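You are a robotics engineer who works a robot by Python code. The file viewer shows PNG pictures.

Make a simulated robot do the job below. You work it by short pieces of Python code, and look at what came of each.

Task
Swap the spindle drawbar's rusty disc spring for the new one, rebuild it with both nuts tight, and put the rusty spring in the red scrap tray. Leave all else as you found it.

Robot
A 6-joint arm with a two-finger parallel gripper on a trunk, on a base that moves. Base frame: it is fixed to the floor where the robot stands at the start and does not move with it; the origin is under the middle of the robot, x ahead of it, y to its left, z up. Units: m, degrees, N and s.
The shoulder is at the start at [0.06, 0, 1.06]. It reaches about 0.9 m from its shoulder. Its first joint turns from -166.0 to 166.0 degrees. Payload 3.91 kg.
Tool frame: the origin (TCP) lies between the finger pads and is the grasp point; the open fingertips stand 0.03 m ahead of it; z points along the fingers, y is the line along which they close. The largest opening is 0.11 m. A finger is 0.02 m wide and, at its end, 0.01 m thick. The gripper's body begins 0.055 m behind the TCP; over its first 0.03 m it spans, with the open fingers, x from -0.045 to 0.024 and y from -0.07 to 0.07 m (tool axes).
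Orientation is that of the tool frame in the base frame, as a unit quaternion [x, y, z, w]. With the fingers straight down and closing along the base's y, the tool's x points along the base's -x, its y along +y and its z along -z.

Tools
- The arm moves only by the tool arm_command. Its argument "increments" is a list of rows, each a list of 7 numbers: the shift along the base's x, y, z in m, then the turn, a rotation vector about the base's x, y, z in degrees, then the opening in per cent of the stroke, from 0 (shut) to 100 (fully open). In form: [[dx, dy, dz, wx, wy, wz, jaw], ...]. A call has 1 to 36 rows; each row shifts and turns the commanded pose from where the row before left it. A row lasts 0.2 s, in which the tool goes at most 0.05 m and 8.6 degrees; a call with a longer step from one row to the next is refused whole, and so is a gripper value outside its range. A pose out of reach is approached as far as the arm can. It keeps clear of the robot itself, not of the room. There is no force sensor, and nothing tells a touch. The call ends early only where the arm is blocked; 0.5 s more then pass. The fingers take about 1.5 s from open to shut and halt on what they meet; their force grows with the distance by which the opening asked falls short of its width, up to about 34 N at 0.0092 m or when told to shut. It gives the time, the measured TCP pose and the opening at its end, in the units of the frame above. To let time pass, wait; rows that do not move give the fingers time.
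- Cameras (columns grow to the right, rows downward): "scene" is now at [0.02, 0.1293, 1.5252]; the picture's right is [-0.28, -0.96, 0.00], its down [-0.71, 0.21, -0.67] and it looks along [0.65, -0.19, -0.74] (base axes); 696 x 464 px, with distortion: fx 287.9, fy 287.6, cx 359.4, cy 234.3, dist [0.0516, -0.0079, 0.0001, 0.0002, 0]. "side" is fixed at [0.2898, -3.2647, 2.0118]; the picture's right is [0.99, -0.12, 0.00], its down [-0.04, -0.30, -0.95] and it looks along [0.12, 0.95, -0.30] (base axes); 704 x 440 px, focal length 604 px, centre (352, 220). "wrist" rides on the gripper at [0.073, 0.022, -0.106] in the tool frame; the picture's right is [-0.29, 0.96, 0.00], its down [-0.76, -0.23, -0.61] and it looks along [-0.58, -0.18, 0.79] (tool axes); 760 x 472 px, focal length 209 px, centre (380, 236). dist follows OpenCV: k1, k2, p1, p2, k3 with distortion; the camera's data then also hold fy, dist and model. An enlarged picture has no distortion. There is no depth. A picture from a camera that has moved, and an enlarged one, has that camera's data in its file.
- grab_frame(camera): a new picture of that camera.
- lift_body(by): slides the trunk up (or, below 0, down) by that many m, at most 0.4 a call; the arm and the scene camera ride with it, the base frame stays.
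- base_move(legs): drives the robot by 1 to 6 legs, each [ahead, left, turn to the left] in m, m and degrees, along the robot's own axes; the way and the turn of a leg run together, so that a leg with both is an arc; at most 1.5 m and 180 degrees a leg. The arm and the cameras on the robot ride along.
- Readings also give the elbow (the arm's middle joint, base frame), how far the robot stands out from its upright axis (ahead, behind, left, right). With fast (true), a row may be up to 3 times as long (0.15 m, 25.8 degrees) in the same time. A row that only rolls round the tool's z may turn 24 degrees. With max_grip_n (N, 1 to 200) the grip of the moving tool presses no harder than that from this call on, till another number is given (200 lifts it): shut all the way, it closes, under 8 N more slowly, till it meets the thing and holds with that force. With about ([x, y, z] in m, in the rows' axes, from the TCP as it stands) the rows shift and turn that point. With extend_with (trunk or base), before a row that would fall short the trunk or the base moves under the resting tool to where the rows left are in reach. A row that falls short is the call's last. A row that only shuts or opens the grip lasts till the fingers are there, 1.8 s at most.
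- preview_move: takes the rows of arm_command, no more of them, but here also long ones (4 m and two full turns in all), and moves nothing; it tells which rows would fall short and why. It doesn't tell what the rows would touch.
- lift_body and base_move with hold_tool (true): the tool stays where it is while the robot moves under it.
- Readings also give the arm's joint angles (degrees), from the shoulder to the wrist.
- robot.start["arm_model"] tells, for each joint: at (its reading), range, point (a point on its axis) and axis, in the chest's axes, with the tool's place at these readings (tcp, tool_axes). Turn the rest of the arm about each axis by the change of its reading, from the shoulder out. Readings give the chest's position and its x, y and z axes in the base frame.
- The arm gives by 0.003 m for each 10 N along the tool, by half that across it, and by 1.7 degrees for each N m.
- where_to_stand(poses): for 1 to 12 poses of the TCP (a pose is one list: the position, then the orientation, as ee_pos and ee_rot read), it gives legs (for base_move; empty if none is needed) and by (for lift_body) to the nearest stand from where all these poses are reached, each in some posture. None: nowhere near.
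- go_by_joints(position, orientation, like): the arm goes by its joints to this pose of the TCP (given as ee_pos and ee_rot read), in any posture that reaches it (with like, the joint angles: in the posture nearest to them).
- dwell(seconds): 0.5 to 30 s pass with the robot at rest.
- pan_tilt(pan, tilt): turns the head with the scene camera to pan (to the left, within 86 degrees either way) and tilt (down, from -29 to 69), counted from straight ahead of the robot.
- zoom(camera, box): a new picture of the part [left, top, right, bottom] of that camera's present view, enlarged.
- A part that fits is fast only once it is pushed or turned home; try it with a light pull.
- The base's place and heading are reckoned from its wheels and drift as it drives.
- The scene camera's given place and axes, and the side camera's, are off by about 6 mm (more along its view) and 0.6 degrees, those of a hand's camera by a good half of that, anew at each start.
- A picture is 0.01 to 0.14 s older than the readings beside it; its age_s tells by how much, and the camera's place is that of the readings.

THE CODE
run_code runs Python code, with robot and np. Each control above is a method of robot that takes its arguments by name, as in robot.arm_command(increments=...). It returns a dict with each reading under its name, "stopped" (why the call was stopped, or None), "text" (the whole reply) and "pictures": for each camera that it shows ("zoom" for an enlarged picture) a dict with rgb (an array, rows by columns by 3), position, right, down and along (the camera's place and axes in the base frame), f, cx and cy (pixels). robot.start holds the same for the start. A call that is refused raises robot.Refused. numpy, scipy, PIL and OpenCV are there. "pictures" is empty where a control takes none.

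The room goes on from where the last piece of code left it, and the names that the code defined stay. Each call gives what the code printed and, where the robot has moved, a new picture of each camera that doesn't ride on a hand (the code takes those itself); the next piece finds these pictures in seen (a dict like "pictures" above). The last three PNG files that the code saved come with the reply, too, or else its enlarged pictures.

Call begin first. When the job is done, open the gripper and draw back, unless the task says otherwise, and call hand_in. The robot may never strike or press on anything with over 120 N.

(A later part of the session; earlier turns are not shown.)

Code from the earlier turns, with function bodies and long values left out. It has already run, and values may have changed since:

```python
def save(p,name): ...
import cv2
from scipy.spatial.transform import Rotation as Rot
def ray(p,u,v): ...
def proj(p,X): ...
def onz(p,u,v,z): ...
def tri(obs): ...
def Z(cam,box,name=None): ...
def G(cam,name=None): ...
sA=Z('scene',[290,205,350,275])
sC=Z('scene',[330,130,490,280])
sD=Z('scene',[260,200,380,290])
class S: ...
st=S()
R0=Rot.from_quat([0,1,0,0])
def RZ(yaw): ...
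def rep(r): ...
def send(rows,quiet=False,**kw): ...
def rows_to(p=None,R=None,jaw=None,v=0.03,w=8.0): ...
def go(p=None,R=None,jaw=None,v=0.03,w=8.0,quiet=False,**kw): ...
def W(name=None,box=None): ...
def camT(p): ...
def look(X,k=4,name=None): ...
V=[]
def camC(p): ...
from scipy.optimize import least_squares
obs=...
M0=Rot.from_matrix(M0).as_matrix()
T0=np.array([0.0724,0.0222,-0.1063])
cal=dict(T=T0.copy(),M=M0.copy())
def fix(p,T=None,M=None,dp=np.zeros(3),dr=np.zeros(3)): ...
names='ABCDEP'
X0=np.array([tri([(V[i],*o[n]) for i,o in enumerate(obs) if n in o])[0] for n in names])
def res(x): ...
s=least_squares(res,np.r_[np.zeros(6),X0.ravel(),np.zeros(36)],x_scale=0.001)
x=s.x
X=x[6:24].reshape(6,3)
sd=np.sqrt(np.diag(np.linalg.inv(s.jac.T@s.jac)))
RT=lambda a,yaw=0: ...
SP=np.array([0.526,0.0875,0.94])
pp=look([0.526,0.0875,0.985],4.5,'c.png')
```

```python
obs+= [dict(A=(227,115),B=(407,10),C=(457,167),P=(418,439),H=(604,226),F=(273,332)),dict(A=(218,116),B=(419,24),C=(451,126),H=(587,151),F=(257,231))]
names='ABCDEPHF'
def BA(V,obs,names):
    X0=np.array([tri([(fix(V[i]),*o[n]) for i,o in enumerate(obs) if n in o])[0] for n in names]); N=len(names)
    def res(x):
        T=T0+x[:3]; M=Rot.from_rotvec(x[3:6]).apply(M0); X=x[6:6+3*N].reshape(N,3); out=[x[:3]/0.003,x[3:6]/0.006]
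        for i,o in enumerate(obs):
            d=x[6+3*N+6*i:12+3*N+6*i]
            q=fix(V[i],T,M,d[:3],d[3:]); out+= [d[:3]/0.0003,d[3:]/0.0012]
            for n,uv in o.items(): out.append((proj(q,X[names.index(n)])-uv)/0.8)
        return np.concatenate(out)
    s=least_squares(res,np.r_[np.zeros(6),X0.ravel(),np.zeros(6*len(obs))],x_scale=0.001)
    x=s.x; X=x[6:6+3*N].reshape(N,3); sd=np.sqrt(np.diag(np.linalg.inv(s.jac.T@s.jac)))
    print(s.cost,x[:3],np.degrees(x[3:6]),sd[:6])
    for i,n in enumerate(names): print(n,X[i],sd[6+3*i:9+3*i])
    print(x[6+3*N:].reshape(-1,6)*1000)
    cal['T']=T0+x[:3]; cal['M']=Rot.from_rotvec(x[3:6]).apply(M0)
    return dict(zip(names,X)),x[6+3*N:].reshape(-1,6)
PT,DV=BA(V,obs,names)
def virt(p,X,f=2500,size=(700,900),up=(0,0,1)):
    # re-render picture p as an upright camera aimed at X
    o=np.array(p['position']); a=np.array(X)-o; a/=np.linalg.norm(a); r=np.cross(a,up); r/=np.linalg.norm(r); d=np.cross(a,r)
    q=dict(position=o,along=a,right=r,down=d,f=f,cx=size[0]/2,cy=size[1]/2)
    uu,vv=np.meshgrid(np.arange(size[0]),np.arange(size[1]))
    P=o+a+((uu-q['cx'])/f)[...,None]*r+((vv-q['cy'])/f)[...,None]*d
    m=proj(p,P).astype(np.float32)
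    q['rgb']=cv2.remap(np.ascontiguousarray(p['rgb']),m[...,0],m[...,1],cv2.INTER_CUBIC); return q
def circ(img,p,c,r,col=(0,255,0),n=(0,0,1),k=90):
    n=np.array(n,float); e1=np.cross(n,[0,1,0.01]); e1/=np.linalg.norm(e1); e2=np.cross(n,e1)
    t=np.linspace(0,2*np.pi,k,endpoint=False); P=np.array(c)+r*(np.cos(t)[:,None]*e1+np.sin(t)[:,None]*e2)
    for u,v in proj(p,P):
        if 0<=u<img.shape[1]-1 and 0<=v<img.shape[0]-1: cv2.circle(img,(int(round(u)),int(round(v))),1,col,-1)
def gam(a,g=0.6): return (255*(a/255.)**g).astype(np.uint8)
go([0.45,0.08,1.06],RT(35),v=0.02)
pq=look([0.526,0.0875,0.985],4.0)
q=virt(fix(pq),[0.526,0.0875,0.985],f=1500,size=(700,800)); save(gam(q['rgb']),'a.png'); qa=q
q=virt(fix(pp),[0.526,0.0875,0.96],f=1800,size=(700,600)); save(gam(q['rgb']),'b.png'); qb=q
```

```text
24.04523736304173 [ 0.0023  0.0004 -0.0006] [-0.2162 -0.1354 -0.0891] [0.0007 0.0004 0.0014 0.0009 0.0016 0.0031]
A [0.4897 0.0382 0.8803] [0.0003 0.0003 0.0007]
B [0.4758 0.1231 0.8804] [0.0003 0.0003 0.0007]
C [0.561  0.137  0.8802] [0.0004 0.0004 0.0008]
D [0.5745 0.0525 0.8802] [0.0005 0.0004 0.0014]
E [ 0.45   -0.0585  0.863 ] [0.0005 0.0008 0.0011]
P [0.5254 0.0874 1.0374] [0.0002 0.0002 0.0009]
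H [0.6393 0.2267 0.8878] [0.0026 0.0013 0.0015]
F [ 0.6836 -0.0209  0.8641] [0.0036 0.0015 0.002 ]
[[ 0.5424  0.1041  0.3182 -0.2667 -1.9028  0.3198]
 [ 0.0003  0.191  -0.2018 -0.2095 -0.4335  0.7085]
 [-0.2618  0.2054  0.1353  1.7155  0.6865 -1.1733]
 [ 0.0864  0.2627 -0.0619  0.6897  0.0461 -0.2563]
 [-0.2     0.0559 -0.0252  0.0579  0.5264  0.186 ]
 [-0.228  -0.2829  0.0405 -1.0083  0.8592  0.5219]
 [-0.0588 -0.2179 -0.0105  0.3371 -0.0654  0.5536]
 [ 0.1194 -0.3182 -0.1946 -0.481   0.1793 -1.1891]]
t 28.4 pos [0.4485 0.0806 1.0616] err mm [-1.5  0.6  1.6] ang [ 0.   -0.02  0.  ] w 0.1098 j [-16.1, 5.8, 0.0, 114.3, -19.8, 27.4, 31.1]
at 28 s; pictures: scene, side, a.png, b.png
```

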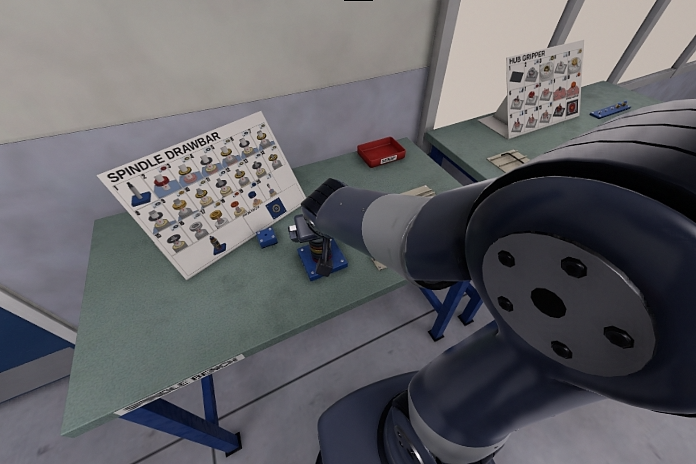

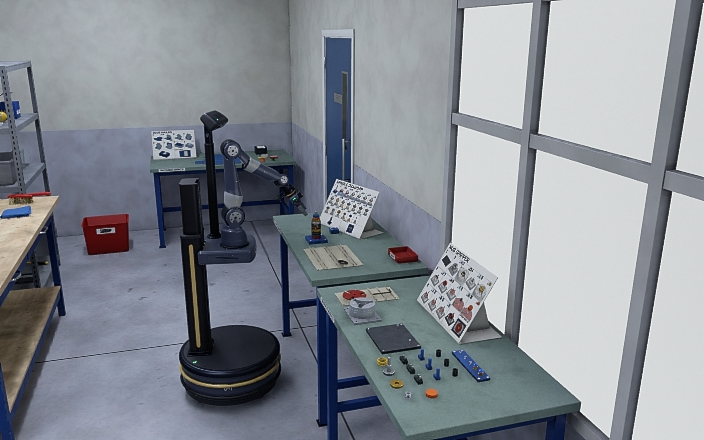

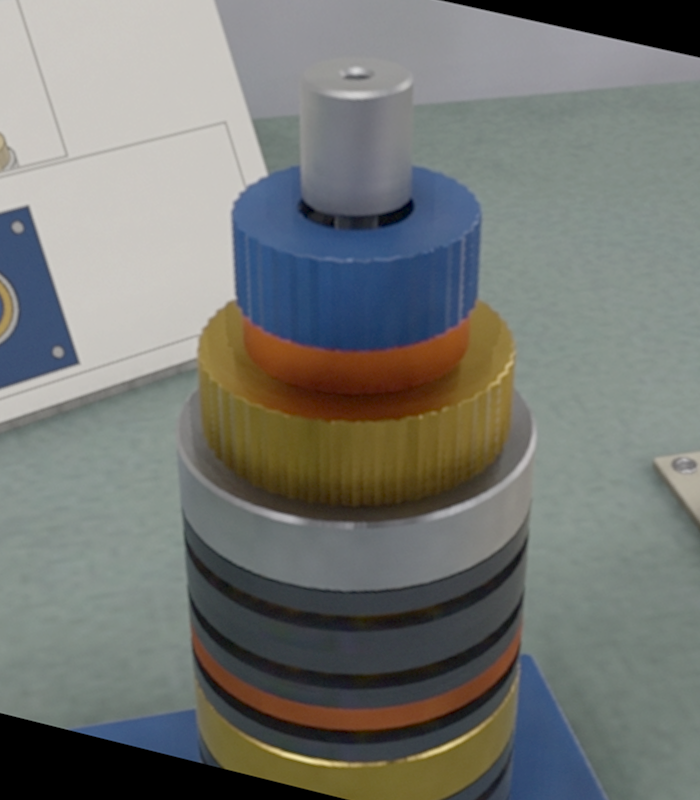

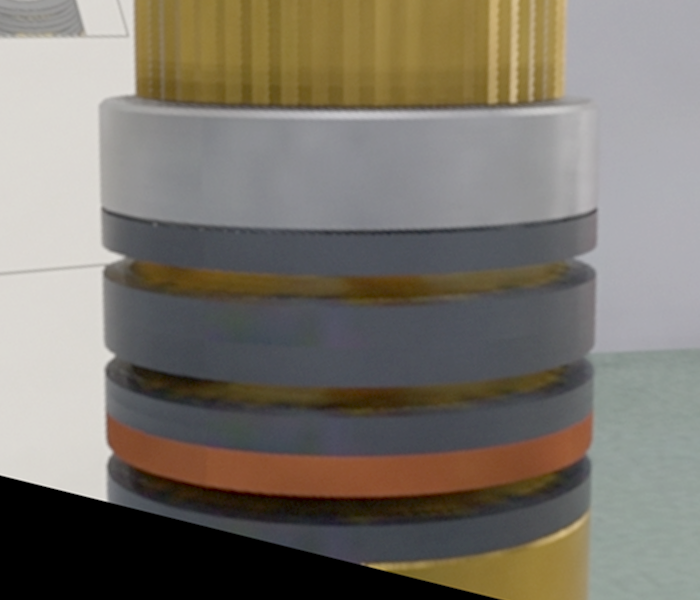

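```python
AX=np.array([0.5253,0.0875])
def rad(q,u,v):
    o,d=ray(q,u,v); n=np.array([-d[1],d[0]]); n/=np.linalg.norm(n); return (o[:2]-AX)@n
def zfront(q,u,v,r,ax=None):
    ax=AX if ax is None else ax
    o,d=ray(q,u,v); a=d[:2]@d[:2]; b=2*d[:2]@(o[:2]-ax); c=(o[:2]-ax)@(o[:2]-ax)-r*r
    t=(-b-np.sqrt(b*b-4*a*c))/(2*a); return (o+t*d)[2]
for n,u1,u2,v,vt,vb in [('pin',301,413,130,97,216),('blue',233,481,225,259,351),('orange',244,470,335,351,393),('brass',198,516,365,420,505),('silver',178,537,440,524,591),('rusty',193,521,640,708,730)]:
    a,b=rad(qa,u1,v),rad(qa,u2,v); r_=abs(a-b)/2
    print(n,'dia %.4f'%(2*r_),'off %.4f'%((a+b)/2),'top %.4f bot %.4f'%(zfront(qa,357,vt,r_),zfront(qa,357,vb,r_)))
a,b=rad(qb,101,150),rad(qb,598,150); print(a,b); a,b=rad(qb,106,430),rad(qb,593,430); print(a,b)
for n,v in [('silver top',112),('silver bot',231),('15 bot',275),('14 top',298),('13 bot',387),('12 top',410),('12/11',455),('11 bot',498),('10 top',523),('10 bot',565)]:
    print(n,'%.4f'%zfront(qb,350,v,0.025))
go([0.45,0.08,1.11],RZ(0),quiet=True)
go([0.55,-0.15,1.05],RZ(0))
RV=[W('a.png',[190,20,570,256])]
go([0.62,-0.30,0.98],RZ(0))
RV.append(W('b.png',[190,20,570,256]))
```

```text
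pin dia 0.0156 off -0.0009 top 1.0368 bot 1.0197
blue dia 0.0356 off -0.0009 top 1.0180 bot 1.0040
orange dia 0.0339 off -0.0010 top 1.0035 bot 0.9967
brass dia 0.0480 off -0.0010 top 0.9967 bot 0.9825
silver dia 0.0557 off -0.0011 top 0.9820 bot 0.9702
rusty dia 0.0554 off -0.0011 top 0.9476 bot 0.9432
0.028021871366204737 -0.027809544752250694
0.02814694214137546 -0.027931881108390715
silver top 0.9830
silver bot 0.9711
15 bot 0.9667
14 top 0.9643
13 bot 0.9552
12 top 0.9528
12/11 0.9481
11 bot 0.9435
10 top 0.9409
10 bot 0.9364
t 32.8 pos [ 0.549  -0.1511  1.0505] err mm [-1.  -1.1  0.5] ang [-0.    0.11  0.23] w 0.1098 j [17.2, 36.7, 0.0, 67.8, 0.0, 75.7, -17.4] 
t 34.6 pos [ 0.6178 -0.3037  0.9795] err mm [-2.2 -3.7 -0.5] ang [0.23 0.34 0.34] w 0.1098 j [28.6, 61.6, 0.0, 36.1, 0.1, 82.6, -28.8]
at 35 s; pictures: scene, side, a.png, b.png
```

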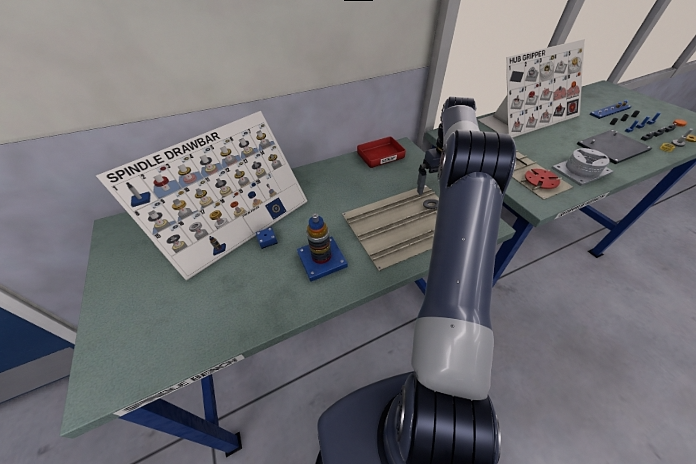

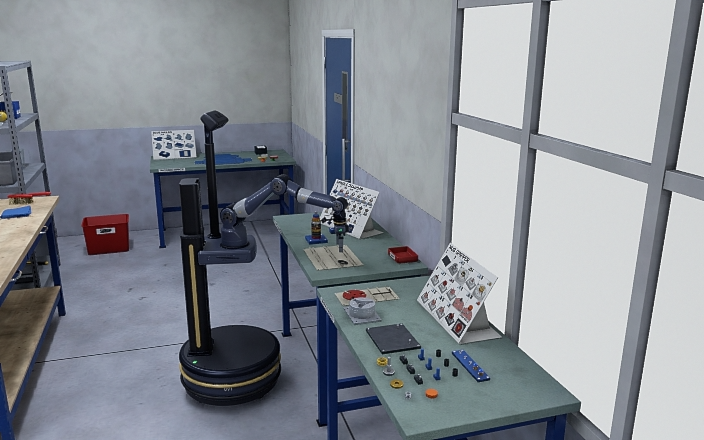

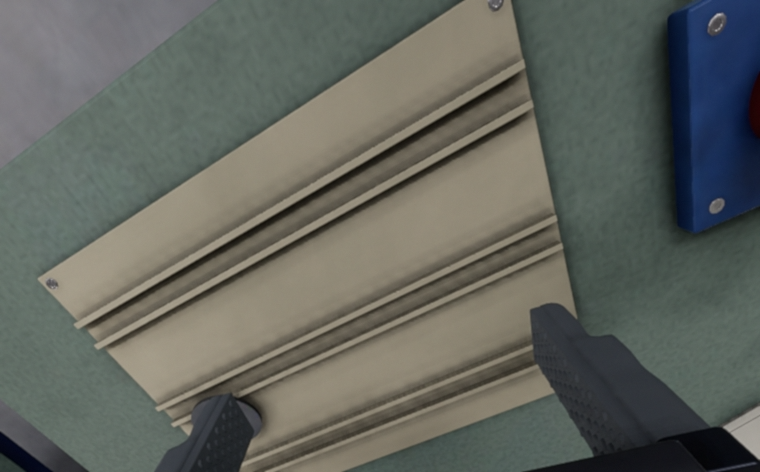

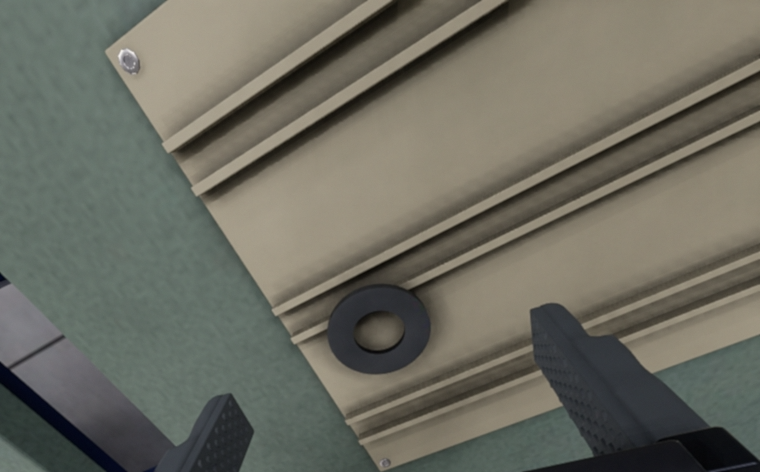

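```python
NS=np.array([0.635,-0.305,0.87])
RV.append(look(NS,6))
go([0.58,-0.20,0.98],RZ(0),quiet=True)
FV=[]
def tool2w(v): return st.p+st.R.apply(v)
for j,nm in [(100,None),(55,'a.png'),(20,'b.png'),(0,'c.png')]:
    r=go(jaw=j); 
    p=look(tool2w([0,0,0.02]),3 if j>60 else 5); p['w']=r['width']; FV.append(p)
    q=fix(p); im=gam(p['rgb']).copy()
    for sy in (-1,1):
        for xx,zz in [(0.01,0.03),(-0.01,0.03),(0.01,0.0),(-0.01,0.0),(0.01,0.02),(-0.01,0.02)]:
            u,v=proj(q,tool2w([xx,sy*r['width']/2,zz])); cv2.circle(im,(int(round(u)),int(round(v))),2,(255,0,0),-1)
    if nm: save(im,nm)
```

```text
t 36.2 pos [ 0.5782 -0.2013  0.9799] err mm [-1.8 -1.3 -0.1] ang [0.11 0.34 0.34] w 0.1098 j [21.3, 47.7, 0.0, 62.0, 0.0, 70.5, -21.5] 
t 37.2 pos [ 0.5781 -0.2034  0.9801] err mm [-1.9 -3.4  0.1] ang [-0.   -0.23  0.23] w 0.0606 j [21.4, 47.6, 0.0, 62.2, 0.1, 70.0, -21.6] 
t 38.2 pos [ 0.5782 -0.2032  0.9804] err mm [-1.8 -3.2  0.4] ang [-0.   -0.11  0.23] w 0.0224 j [21.4, 47.6, 0.0, 62.1, 0.0, 70.1, -21.6] 
t 39.0 pos [ 0.5774 -0.2021  0.9806] err mm [-2.6 -2.1  0.6] ang [-0.   -0.11  0.23] w 0.0000 j [21.3, 47.6, 0.0, 62.1, 0.0, 70.1, -21.5]
at 39 s; pictures: scene, side, a.png, b.png, c.png
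```

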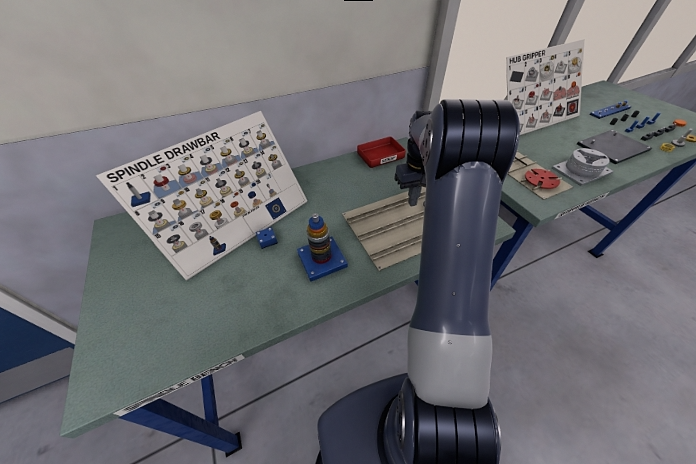

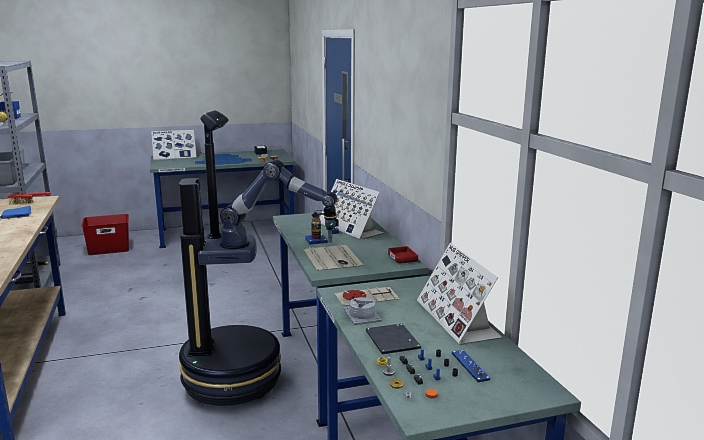

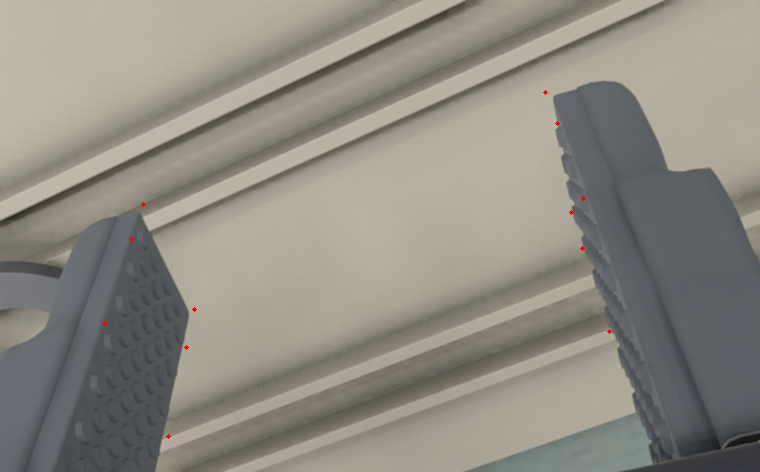

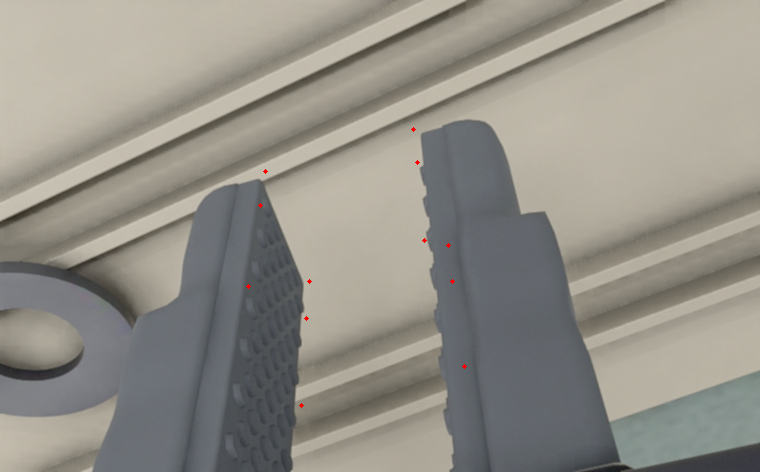

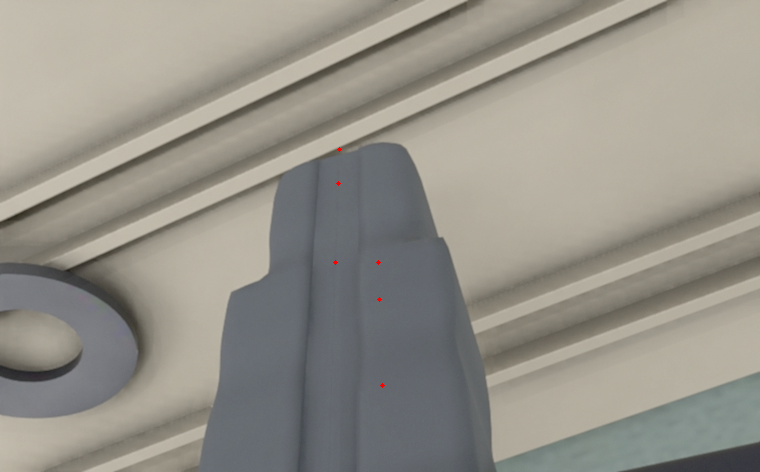

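```python
def shifted(p,dy):
    q=fix(p); R=p['cmd_R']
    q['position']=R.inv().apply(q['position']-p['cmd_p'])-np.array([0,dy,0])
    for k in ('right','down','along'): q[k]=R.inv().apply(q[k])
    return q
print('L near',tri([(shifted(FV[1],-FV[1]['w']/2),139,211),(shifted(FV[2],-FV[2]['w']/2),261,180)]))
print('L far',tri([(shifted(FV[1],-FV[1]['w']/2),188,314),(shifted(FV[2],-FV[2]['w']/2),303,286)]))
print('R near',tri([(shifted(FV[1],FV[1]['w']/2),554,96),(shifted(FV[2],FV[2]['w']/2),421,133)]))
def screw(p,X,q=None,rad_=0.0055):
    q=fix(p) if q is None else q
    u,v=proj(q,X); z=(np.array(X)-q['position'])@q['along']; R_=int(q['f']*rad_/z*2.2)
    u0,v0=int(round(u)),int(round(v)); H,Wd=p['rgb'].shape[:2]
    if u0-R_<0 or v0-R_<0 or u0+R_>=Wd or v0+R_>=H: return None
    a=p['rgb'][v0-R_:v0+R_+1,u0-R_:u0+R_+1].astype(float)
    a=cv2.GaussianBlur(a,(0,0),0.8)
    m=((a[...,0]/(a[...,2]+1))>0.62)&(a[...,0]>45)
    n,lab,stt,cen=cv2.connectedComponentsWithStats(m.astype(np.uint8))
    best=None
    for i in range(1,n):
        x0,y0,w,h,ar=stt[i]
        if x0==0 or y0==0 or x0+w==m.shape[1] or y0+h==m.shape[0] or ar<15: continue
        pts=np.argwhere(lab==i)[:,::-1].astype(np.int32); hull=cv2.convexHull(pts); M=cv2.moments(hull)
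        if M['m00']<15: continue
        c=np.array([M['m10']/M['m00'],M['m01']/M['m00']])
        if best is None or M['m00']>best[0]: best=(M['m00'],c)
    return None if best is None else best[1]+[u0-R_,v0-R_]
def scr_err(p):
    q=fix(p); out={}
    for n in 'ABCD':
        c=screw(p,PT[n],q)
        if c is not None: out[n]=np.round((PT[n]-onz(q,*c,PT[n][2]))[:2]*1000,2)
    return out
for p in V: print(scr_err(p))
go([0.55,-0.10,1.10],jaw=100,quiet=True); go([0.50,0.08,1.10],RZ(0)); p=look([0.50,0.08,0.93],3.5,'a.png'); print(scr_err(p))
robot.dwell(seconds=1); p=look([0.50,0.08,0.93],3.5); print(scr_err(p))
go([0.50,0.14,1.10],quiet=True);go([0.50,0.08,1.10]); p=look([0.50,0.08,0.93],3.5); print(scr_err(p))
go([0.50,0.02,1.10],quiet=True);go([0.50,0.08,1.10]); p=look([0.50,0.08,0.93],3.5); print(scr_err(p))
go([0.50,0.14,1.10],quiet=True);go([0.50,0.08,1.10]); p=look([0.50,0.08,0.93],3.5); print(scr_err(p))
```

```text
L near (array([ 0.009 , -0.001 ,  0.0298]), [0.0001, 0.0001])
L far (array([-0.0099, -0.0009,  0.0289]), [0.0001, 0.0001])
R near (array([0.0095, 0.0009, 0.029 ]), [0.0001, 0.0001])
{'A': array([ 1.5 , -0.02]), 'B': array([ 1.36, -0.04]), 'C': array([1.54, 0.09])}
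{'A': array([0.1 , 0.21]), 'B': array([0.01, 0.04]), 'C': array([0.15, 0.15])}
{'A': array([-0.73,  0.54]), 'B': array([-0.3 ,  0.66]), 'C': array([0.17, 0.38])}
{'B': array([0.15, 0.55]), 'D': array([0.  , 0.28])}
{'A': array([-0.18,  0.12]), 'B': array([-0.24,  0.14]), 'D': array([-0.32,  0.38])}
{'A': array([-0.85, -0.74]), 'C': array([-0.78, -0.32])}
{'A': array([ 0.29, -0.38]), 'C': array([0.59, 0.33])}
{'A': array([0.39, 0.07]), 'C': array([-0.18, -0.17])}
t 43.1 pos [0.5001 0.0785 1.1002] err mm [ 0.1 -1.5  0.2] ang [ 0.11 -0.11  0.11] w 0.1098 j [-10.1, 24.3, 0.0, 77.4, 0.2, 78.2, 9.9] 
{'A': array([0.6 , 0.36]), 'B': array([0.37, 0.3 ]), 'C': array([0.61, 0.73])}
{'A': array([0.71, 0.4 ]), 'B': array([0.4 , 0.28]), 'C': array([0.65, 0.66])}
t 45.8 pos [0.5004 0.0794 1.1018] err mm [ 0.4 -0.6  1.8] ang [0.34 0.   0.11] w 0.1098 j [-10.1, 24.3, 0.0, 77.3, 0.3, 78.2, 9.9] 
{'A': array([0.9 , 1.77]), 'B': array([0.66, 1.81]), 'C': array([1.11, 2.17])}
t 47.4 pos [0.4988 0.0791 1.1016] err mm [-1.2 -0.9  1.6] ang [-0.   -0.11  0.23] w 0.1098 j [-10.2, 24.2, 0.0, 77.6, 0.0, 78.2, 10.0] 
{'A': array([-0.27, -0.09]), 'B': array([-0.55, -0.11]), 'C': array([-0.22,  0.19])}
t 49.2 pos [0.4978 0.0781 1.0985] err mm [-2.2 -1.9 -1.5] ang [ 0.11 -0.11  0.11] w 0.1098 j [-10.0, 24.2, 0.0, 77.9, 0.3, 77.8, 9.8] 
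{'A': array([-0.93,  0.71]), 'B': array([-1.1 ,  0.23]), 'C': array([-1.18,  0.5 ])}
at 49 s; pictures: scene, side, a.png
```

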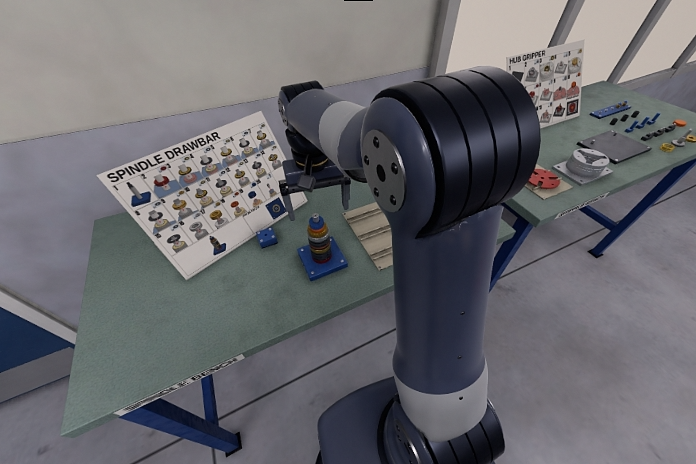

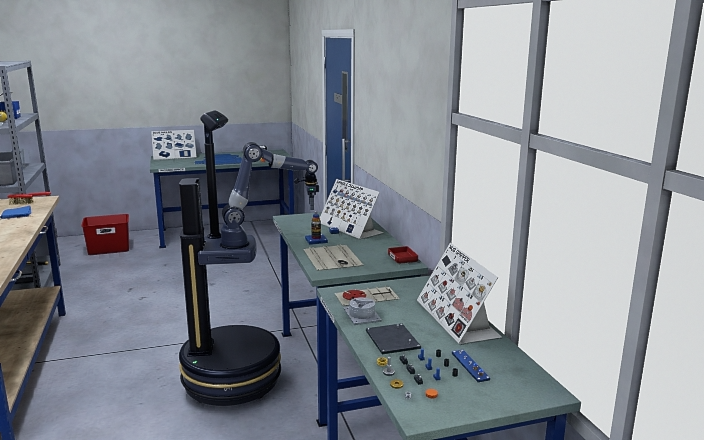

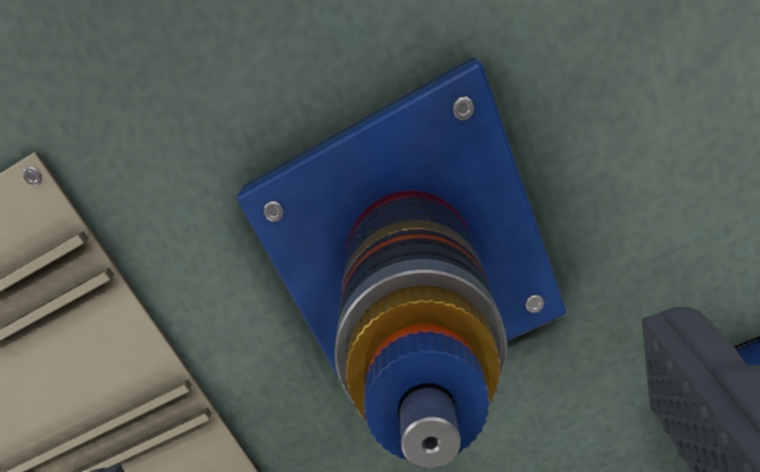

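```python
def screws(names='ABCD'):
    g=G('wrist'); out={}
    for n in names:
        u,v=proj(g,PT[n]); hw,hh=380/6,236/6
        if not(hw<u<760-hw and hh<v<472-hh): continue
        p=W(None,[u-hw,v-hh,u+hw,v+hh]); c=screw(p,PT[n])
        if c is not None: out[n]=(p,c)
    return out
def loc(names='ABCD',sr=0.002,show=True):
    o=screws(names)
    def res(d):
        return np.concatenate([d[:3]/0.002,d[3:]/sr]+[(proj(fix(p,dp=d[:3],dr=d[3:]),PT[n])-c)/0.5 for n,(p,c) in o.items()])
    s=least_squares(res,np.zeros(6),x_scale=0.001)
    if show: print(list(o),'d mm',np.round(s.x[:3]*1000,2),'deg',np.round(np.degrees(s.x[3:]),2),'cost %.1f'%s.cost)
    return s.x,o
def raw():
    o=screws(); print({n:np.round((PT[n]-onz(fix(p),*c,PT[n][2]))[:2]*1000,2) for n,(p,c) in o.items()})
raw()
for d in [(0.001,0,0),(0.001,0,0),(-0.001,0,0),(0,0.001,0),(0,-0.001,0),(0,0,-0.001),(0,0,0.001),(0,0,0),(0,0,-0.01),(0,0,0.01),(0,0.01,0),(0,-0.01,0)]:
    go(st.p+d); raw()
save(G('wrist'),'a.png')
```

```text
{'A': array([-1.05,  0.62]), 'B': array([-1.27,  0.14]), 'C': array([-1.39,  0.39])}
t 49.8 pos [0.5004 0.0782 1.0988] err mm [-0.6 -1.8 -1.2] ang [-0.   -0.11  0.11] w 0.1098 j [-10.1, 24.5, 0.0, 77.5, 0.1, 78.0, 9.9] 
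{'A': array([-0.74,  0.37]), 'B': array([-0.93, -0.14]), 'C': array([-1.16,  0.09])}
t 50.4 pos [0.5009 0.0788 1.0992] err mm [-1.1 -1.2 -0.8] ang [ 0.   -0.11  0.  ] w 0.1098 j [-10.0, 24.7, 0.0, 77.1, 0.1, 78.2, 9.9] 
{'A': array([-0.15,  0.42]), 'B': array([-0.37,  0.05]), 'C': array([-0.42,  0.27])}
t 51.0 pos [0.5006 0.08   1.1008] err mm [-0.4 -0.   0.8] ang [ 0.   -0.11  0.  ] w 0.1098 j [-10.1, 24.5, 0.0, 77.4, 0.1, 78.1, 9.9] 
{'A': array([0.05, 0.26]), 'B': array([-0.22, -0.05]), 'C': array([-0.12,  0.17])}
t 51.4 pos [0.4999 0.0808 1.1009] err mm [-1.1 -0.2  0.9] ang [ 0.   -0.11  0.  ] w 0.1098 j [-10.1, 24.6, 0.0, 77.2, 0.1, 78.2, 9.9] 
{'A': array([ 0.66, -0.2 ]), 'B': array([ 0.42, -0.39]), 'C': array([ 0.6 , -0.12])}
t 51.7 pos [0.4999 0.0809 1.1009] err mm [-1.1  0.9  0.9] ang [ 0.   -0.11  0.  ] w 0.1098 j [-10.1, 24.6, 0.0, 77.1, 0.1, 78.2, 9.9] 
{'A': array([0.67, 0.81]), 'B': array([0.41, 0.63]), 'C': array([0.54, 0.9 ])}
t 52.4 pos [0.5006 0.079  1.0985] err mm [-0.4 -1.  -0.5] ang [ 0.   -0.11  0.  ] w 0.1098 j [-10.0, 24.5, 0.0, 77.4, 0.2, 78.0, 9.8] 
{'A': array([ 0.36, -0.47]), 'B': array([ 0.1 , -0.68]), 'C': array([ 0.27, -0.37])}
t 52.8 pos [0.5018 0.0794 1.1001] err mm [ 0.8 -0.6  0.1] ang [ 0.   -0.11  0.  ] w 0.1098 j [-10.0, 24.6, 0.0, 77.2, 0.1, 78.1, 9.9] 
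{'A': array([0.84, 0.25]), 'B': array([ 0.59, -0.08]), 'C': array([0.63, 0.16])}
t 53.1 pos [0.5018 0.0794 1.1001] err mm [ 0.8 -0.6  0.1] ang [ 0.   -0.11  0.  ] w 0.1098 j [-10.0, 24.6, 0.0, 77.2, 0.1, 78.2, 9.9] 
{'A': array([0.85, 0.31]), 'B': array([ 0.57, -0.03]), 'C': array([0.61, 0.2 ])}
t 53.7 pos [0.5002 0.0786 1.0883] err mm [-0.8 -1.4 -1.7] ang [0. 0. 0.] w 0.1098 j [-10.1, 25.0, 0.0, 78.5, 0.1, 76.5, 9.9] 
{'A': array([-0.37,  0.35]), 'B': array([-0.56, -0.13]), 'C': array([-0.73,  0.06])}
t 54.3 pos [0.5002 0.0784 1.0992] err mm [-0.8 -1.6 -0.8] ang [ 0.   -0.11  0.  ] w 0.1098 j [-10.1, 24.3, 0.0, 77.6, 0.1, 78.0, 9.9] 
{'A': array([-0.68,  0.21]), 'B': array([-0.85, -0.17]), 'C': array([-0.92,  0.08])}
t 55.0 pos [0.4986 0.0903 1.0996] err mm [-2.4  0.3 -0.4] ang [ 0.   -0.11  0.  ] w 0.1098 j [-11.5, 24.7, 0.0, 77.1, 0.1, 78.2, 11.3] 
{'A': array([-1.06,  1.07]), 'B': array([-1.29,  0.67]), 'C': array([-1.4 ,  0.92])}
t 55.6 pos [0.5012 0.08   1.0993] err mm [ 0.2 -0.  -0.7] ang [ 0.11 -0.11  0.11] w 0.1098 j [-10.1, 24.5, 0.0, 77.3, 0.2, 78.1, 9.9] 
{'A': array([0.09, 1.15]), 'B': array([-0.15,  0.77]), 'C': array([-0.15,  1.02])}
at 56 s; pictures: scene, side, a.png
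```

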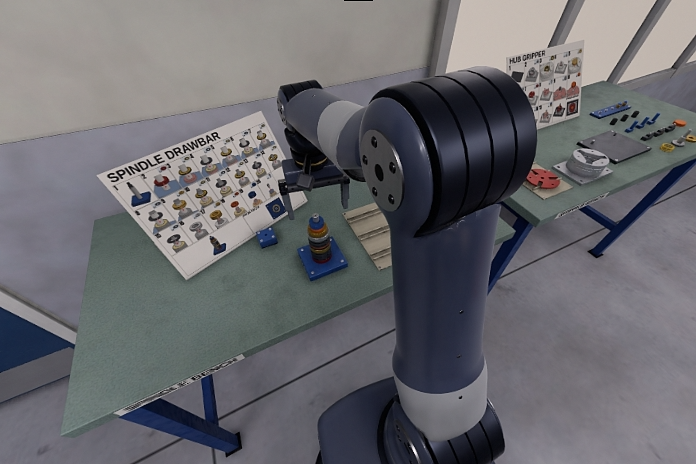

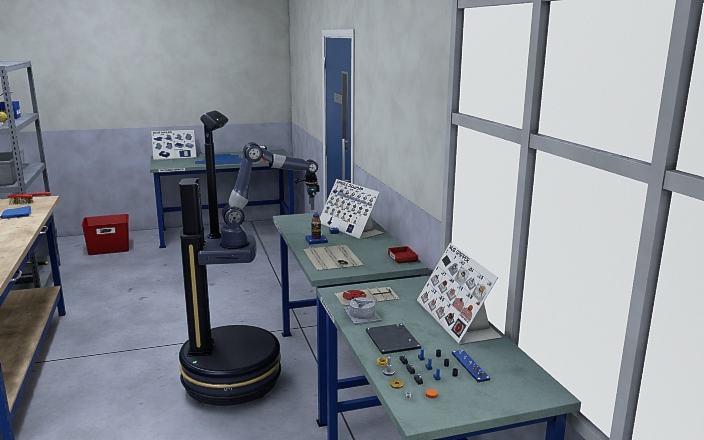

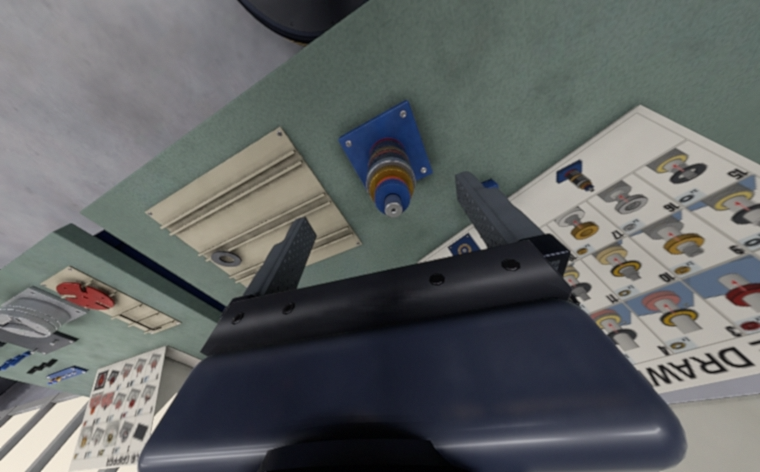

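```python
sc=robot.start['pictures']['scene']; sd_=robot.start['pictures']['side']
print({k:v for k,v in sc.items() if k!='rgb'})
for n,(u,v) in dict(pb1=(186,279),pb2=(308,201),tr1=(371,167),tr2=(405,158),edge1=(62,435),edge2=(486,249),edge3=(408,138)).items(): print(n,onz(sc,u,v,0.86))
print(onz(sD,71,178,0.888),onz(sA,315,65,1.0374),onz(sD,459,312,0.880))
print('top',tri([(sc,97,175),(sd_,337,179)]),tri([(sc,262,111),(sd_,379,191)]))
print('tray',onz(sC,261,62,0.885))
go([0.57,0.19,1.10]); HV=[look(PT['H'],6,'a.png')]; save(G('wrist'),'b.png')
```

```text
{'position': array([0.02  , 0.1293, 1.5252]), 'right': array([-0.2843, -0.9587,  0.0001]), 'down': array([-0.7082,  0.2099, -0.6741]), 'along': array([ 0.6463, -0.1918, -0.7386]), 'f': 287.9, 'cx': 359.4, 'cy': 234.3, 'fy': 287.6, 'dist': array([ 0.0516, -0.0079,  0.0001,  0.0002,  0.    ]), 'model': 'radial', 'age_s': 0.021}
pb1 [0.5784 0.4514 0.86  ]
pb2 [0.804  0.0837 0.86  ]
tr1 [ 0.9356 -0.1903  0.86  ]
tr2 [ 0.9556 -0.3433  0.86  ]
edge1 [0.2766 0.6263 0.86  ]
edge2 [ 0.439  -0.3861  0.86  ]
edge3 [ 1.0986 -0.4167  0.86  ]
[0.6547 0.232  0.888 ] [0.5391 0.0882 1.0374] [0.5012 0.0372 0.88  ]
top (array([0.6735, 0.5148, 1.1229]), [0.0188, 0.0188]) (array([0.8867, 0.1592, 1.1277]), [0.0183, 0.0183])
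tray [ 0.9989 -0.2538  0.885 ]
t 57.8 pos [0.5696 0.1883 1.1026] err mm [-0.4 -1.7  2.6] ang [ 0.   -0.11  0.  ] w 0.1098 j [-20.2, 39.4, 0.0, 54.6, 0.1, 85.9, 20.1]
at 58 s; pictures: scene, side, a.png, b.png
```

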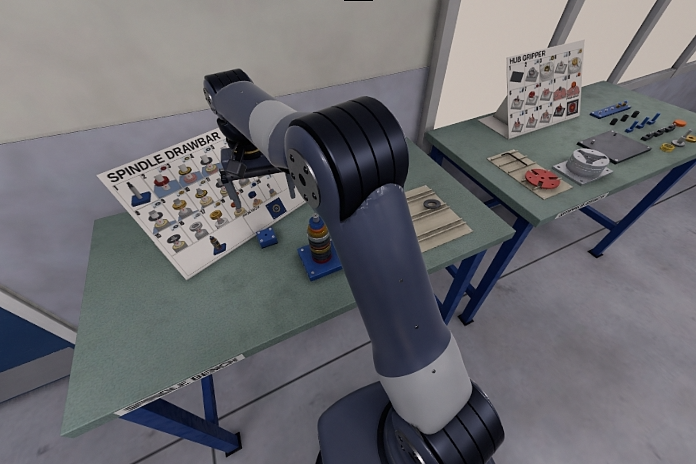

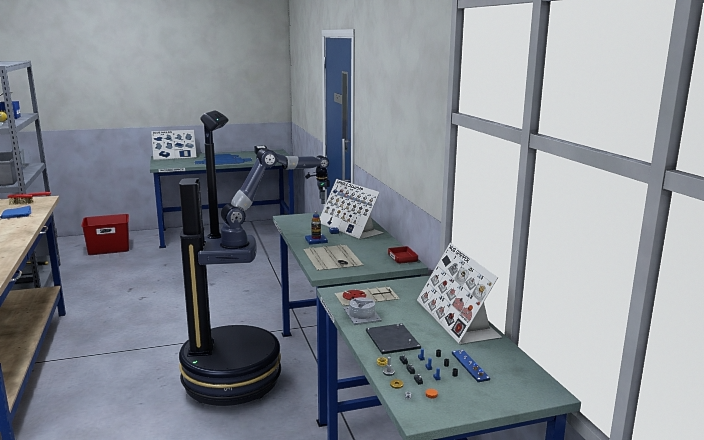

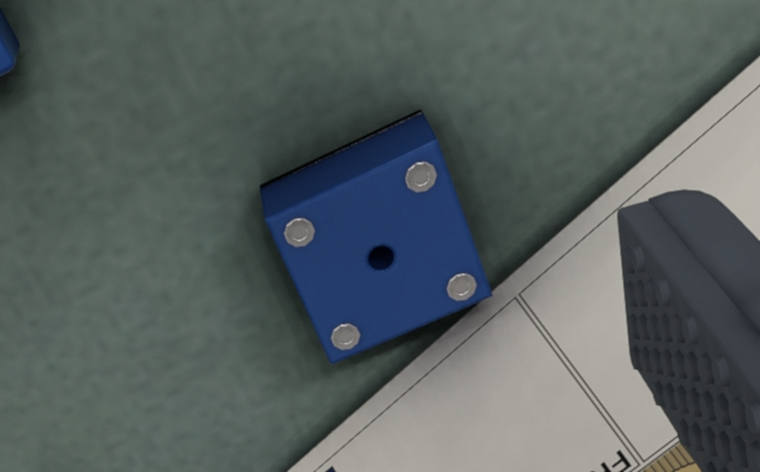

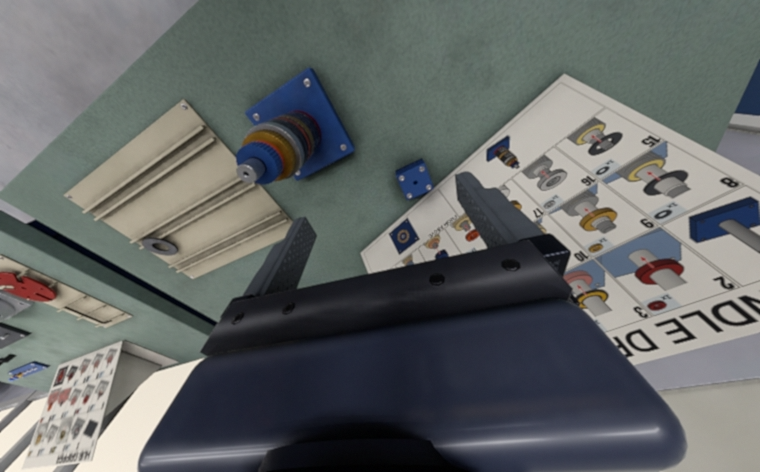

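```python
from scipy.ndimage import map_coordinates, gaussian_filter1d
def occl(q,P,w,m=0.001):
    R=q['cmd_R']; o=R.inv().apply(q['position']-q['cmd_p']); Pt=R.inv().apply(P-q['cmd_p']); d=Pt-o
    boxes=[([-0.05,-0.08,-0.09],[0.026,0.08,-0.052])]
    for s in (-1,1):
        for (xx,t,z0,z1) in [(0.0105,0.011,0.010,0.030),(0.0125,0.017,-0.02,0.012),(0.014,0.022,-0.06,-0.02)]:
            ys=sorted([s*(w/2+0.0003),s*(w/2+t)]); boxes.append(([-xx-m,ys[0]-m,z0],[xx+m,ys[1]+m,z1+m]))
    oc=np.zeros(len(P),bool)
    for lo,hi in boxes:
        t1=(np.array(lo)-o)/d; t2=(np.array(hi)-o)/d
        tn=np.minimum(t1,t2).max(1); tf=np.maximum(t1,t2).min(1); oc|=(tn<tf)&(tn<1.0)&(tf>0)
    return oc
def cpts(c,r,n=(0,0,1),K=120):
    n=np.array(n,float); n/=np.linalg.norm(n); e1=np.array([1.,0,0])-n[0]*n; e1/=np.linalg.norm(e1); e2=np.cross(n,e1)
    t=np.linspace(0,2*np.pi,K,endpoint=False); rd=np.cos(t)[:,None]*e1+np.sin(t)[:,None]*e2
    return np.array(c)+r*rd,rd
def edges(q,c,r,arc=None,S=12,n=(0,0,1),K=120,thr=2.0,w=None,pol=None):
    """edge points near a circle; arc=(a0,a1): |angle from the side facing the camera| in degrees"""
    P,rd=cpts(c,r,n,K); tc=q['position']-np.array(c); tc=tc-(tc@np.array(n))*np.array(n); tc/=np.linalg.norm(tc)
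    ang=np.degrees(np.arccos(np.clip(rd@tc,-1,1))); ok=np.ones(K,bool) if arc is None else (ang>=arc[0])&(ang<=arc[1])
    ok&=~occl(q,P,q.get('w',st.last['width']) if w is None else w)
    uv=proj(q,P); tg=np.roll(uv,-1,0)-np.roll(uv,1,0); nn=np.stack([tg[:,1],-tg[:,0]],1); nn/=np.linalg.norm(nn,axis=1)[:,None]
    nn*=np.sign(((uv-uv.mean(0))*nn).sum(1))[:,None]
    H,Wd=q['rgb'].shape[:2]; ok&=(uv[:,0]>S+2)&(uv[:,0]<Wd-S-2)&(uv[:,1]>S+2)&(uv[:,1]<H-S-2)
    if 'sm' not in q: q['sm']=cv2.GaussianBlur(255*(q['rgb'].astype(np.float32)/255)**0.7,(0,0),1.0)
    s=np.arange(-S,S+0.01,0.5); out=[]
    for i in np.where(ok)[0]:
        pr=0
        for o in (-2,0,2):
            xy=uv[i]+s[:,None]*nn[i]+o*np.array([-nn[i,1],nn[i,0]])
            pr=pr+np.stack([map_coordinates(q['sm'][...,k],[xy[:,1],xy[:,0]],order=1) for k in range(3)],1)/3
        gr=np.gradient(pr,0.5,axis=0); g=np.linalg.norm(gr,axis=1) if pol is None else np.maximum(gr@np.array(pol,float),0)
        gw=g*np.exp(-0.5*(s/(S*0.9))**2); j=int(np.argmax(gw))
        if j<1 or j>len(s)-2 or g[j]<thr: continue
        den=g[j-1]-2*g[j]+g[j+1]; dj=np.clip(0.5*(g[j-1]-g[j+1])/den,-1,1) if den<0 else 0
        out.append((i,*(uv[i]+(s[j]+0.5*dj)*nn[i]),*nn[i]))
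    return np.array(out).reshape(-1,5)
def fitc(p,c,circs,free='xy',Ss=(14,7,4),name=None,n=(0,0,1),show=True,K=120):
    """circs: list of (dz,r,arc[,pol]); returns centre (and radius change)"""
    q=fix(p); c=np.array(c,float); dr=0.; n=np.array(n,float)
    idx=['xyzrab'.index(k) for k in free]
    def unpack(x):
        d=np.zeros(6); d[idx]=x; nn=Rot.from_rotvec([d[4]*20,d[5]*20,0]).apply(n); return c+d[:3],dr+d[3],nn
    for S in Ss:
        E=[edges(q,c+ci[0]*n,ci[1]+dr,ci[2],S,n,K,pol=ci[3] if len(ci)>3 else None) for ci in circs]
        def res(x):
            cc,rr,nn=unpack(x); o=[]
            for ci,e in zip(circs,E):
                if len(e)==0: continue
                uv=proj(q,cpts(cc+ci[0]*nn,ci[1]+rr,nn,K)[0][e[:,0].astype(int)]); o.append(((uv-e[:,1:3])*e[:,3:5]).sum(1))
            return np.concatenate(o)
        s=least_squares(res,np.zeros(len(idx)),x_scale=0.001,loss='soft_l1',f_scale=0.7)
        s=least_squares(res,s.x,x_scale=0.001,loss='cauchy',f_scale=0.8); rs=res(s.x); c,dr,n=unpack(s.x)
    if name:
        im=gam(p['rgb'],0.7).copy()
        for ci,e in zip(circs,E):
            for u,v in proj(q,cpts(c+ci[0]*n,ci[1]+dr,n,60)[0]): cv2.circle(im,(int(round(u)),int(round(v))),1,(255,0,0),-1)
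            for u,v in e[:,1:3]: cv2.circle(im,(int(round(u)),int(round(v))),0,(0,255,0),-1)
        save(im,name)
    if show: print('fit',np.round(c,5),'dr %.2f'%(dr*1000) if 'r' in free else '','n',np.round(n,3) if 'a' in free else '','pts',[len(e) for e in E],'inl %.2f'%np.mean(abs(rs)<1.2),'tool mm',np.round(p['cmd_R'].inv().apply(c-p['cmd_p'])*1000,2))
    fitc.dr=dr; fitc.n=n; fitc.inl=np.mean(abs(rs)<1.2); fitc.N=len(rs)
    return c
_W=W
def W(name=None,box=None):
    p=_W(name,box); p['w']=st.last['width']; return p
def look(X,k=4,name=None):
    q=fix(dict(cmd_p=st.p,cmd_R=st.R,f=209.3,cx=380.,cy=236.)); u,v=proj(q,X); hw,hh=380/k,236/k
    u=min(max(u,hw),760-hw); v=min(max(v,hh),472-hh)
    return W(name,[u-hw,v-hh,u+hw,v+hh])
def A3(z,d=(0,0)): return np.array([AX[0]+d[0],AX[1]+d[1],z])
print(onz(fix(HV[0]),381,257,0.8878))
go(A3(1.10),RZ(31),jaw=45)
go(A3(1.075),v=0.01)
p=look(A3(1.02),6)
fitc(p,A3(1.0372),[(0,0.0078,(90,180))],'xy',name='a.png')
fitc(p,A3(1.018),[(0,0.0178,(0,130))],'xyr',name='b.png')
```

```text
[0.6431 0.2291 0.8878]
t 59.1 pos [0.5231 0.0872 1.1006] err mm [-2.2 -0.3  0.6] ang [0.05 0.25 0.07] w 0.0496 j [-10.4, 28.0, 0.0, 72.2, 0.1, 79.8, -20.8] 
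t 60.2 pos [0.524  0.0872 1.0744] err mm [-1.3 -0.3 -0.6] ang [0.13 0.39 0.07] w 0.0496 j [-10.4, 29.4, 0.0, 74.7, 0.1, 76.0, -20.8] 
fit [0.5268 0.0883 1.0372]  n  pts [59] inl 0.71 tool mm [-1.68 -0.1  37.8 ]
fit [0.527  0.0883 1.018 ] dr -0.06 n  pts [87] inl 0.62 tool mm [-1.88 -0.19 57.  ]
at 60 s; pictures: scene, side, a.png, b.png
```

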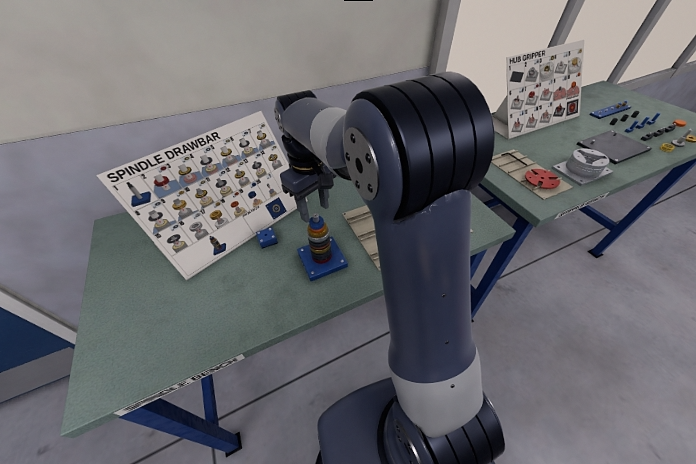

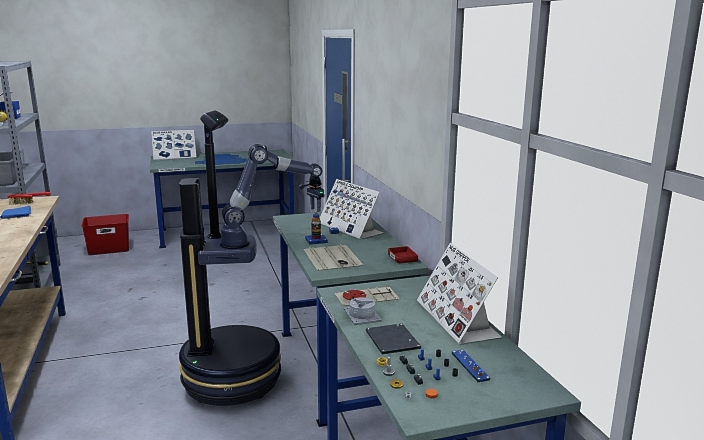

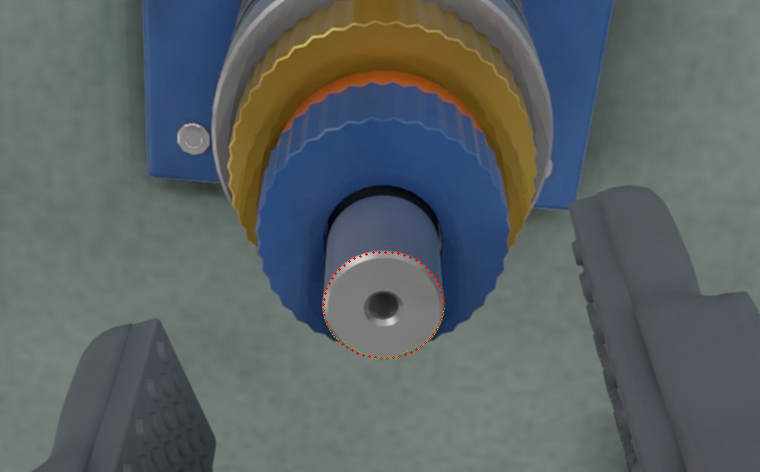

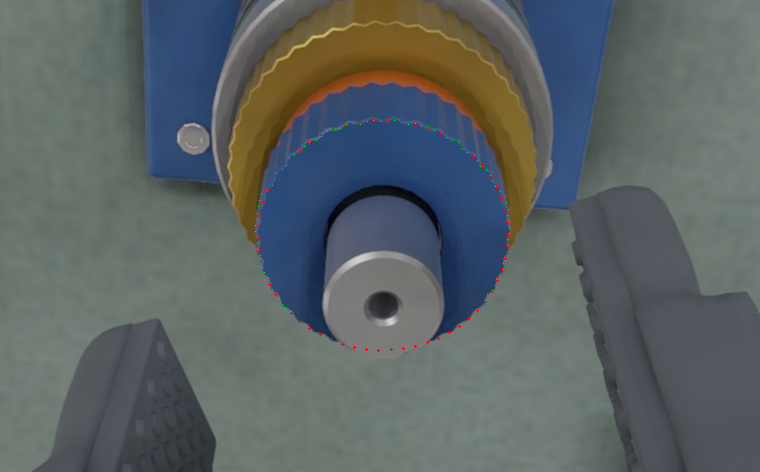

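```python
go(A3(1.0525,(0.001,0.0005)),jaw=30,v=0.008)
p=look(A3(1.02),6)
c=fitc(p,A3(1.0372),[(0,0.0078,(90,180)),(-0.0192,0.0178,(0,110))],'xy',name='a.png')
```

```text
t 61.0 pos [0.5233 0.0872 1.0529] err mm [-3.  -0.8  0.4] ang [0.16 0.28 0.1 ] w 0.0328 j [-10.5, 30.8, 0.0, 76.6, 0.1, 72.8, -20.7] 
fit [0.5269 0.0882 1.0372]  n  pts [60, 43] inl 0.58 tool mm [-0.67 -0.13 15.3 ]
at 61 s; pictures: scene, side, a.png
```

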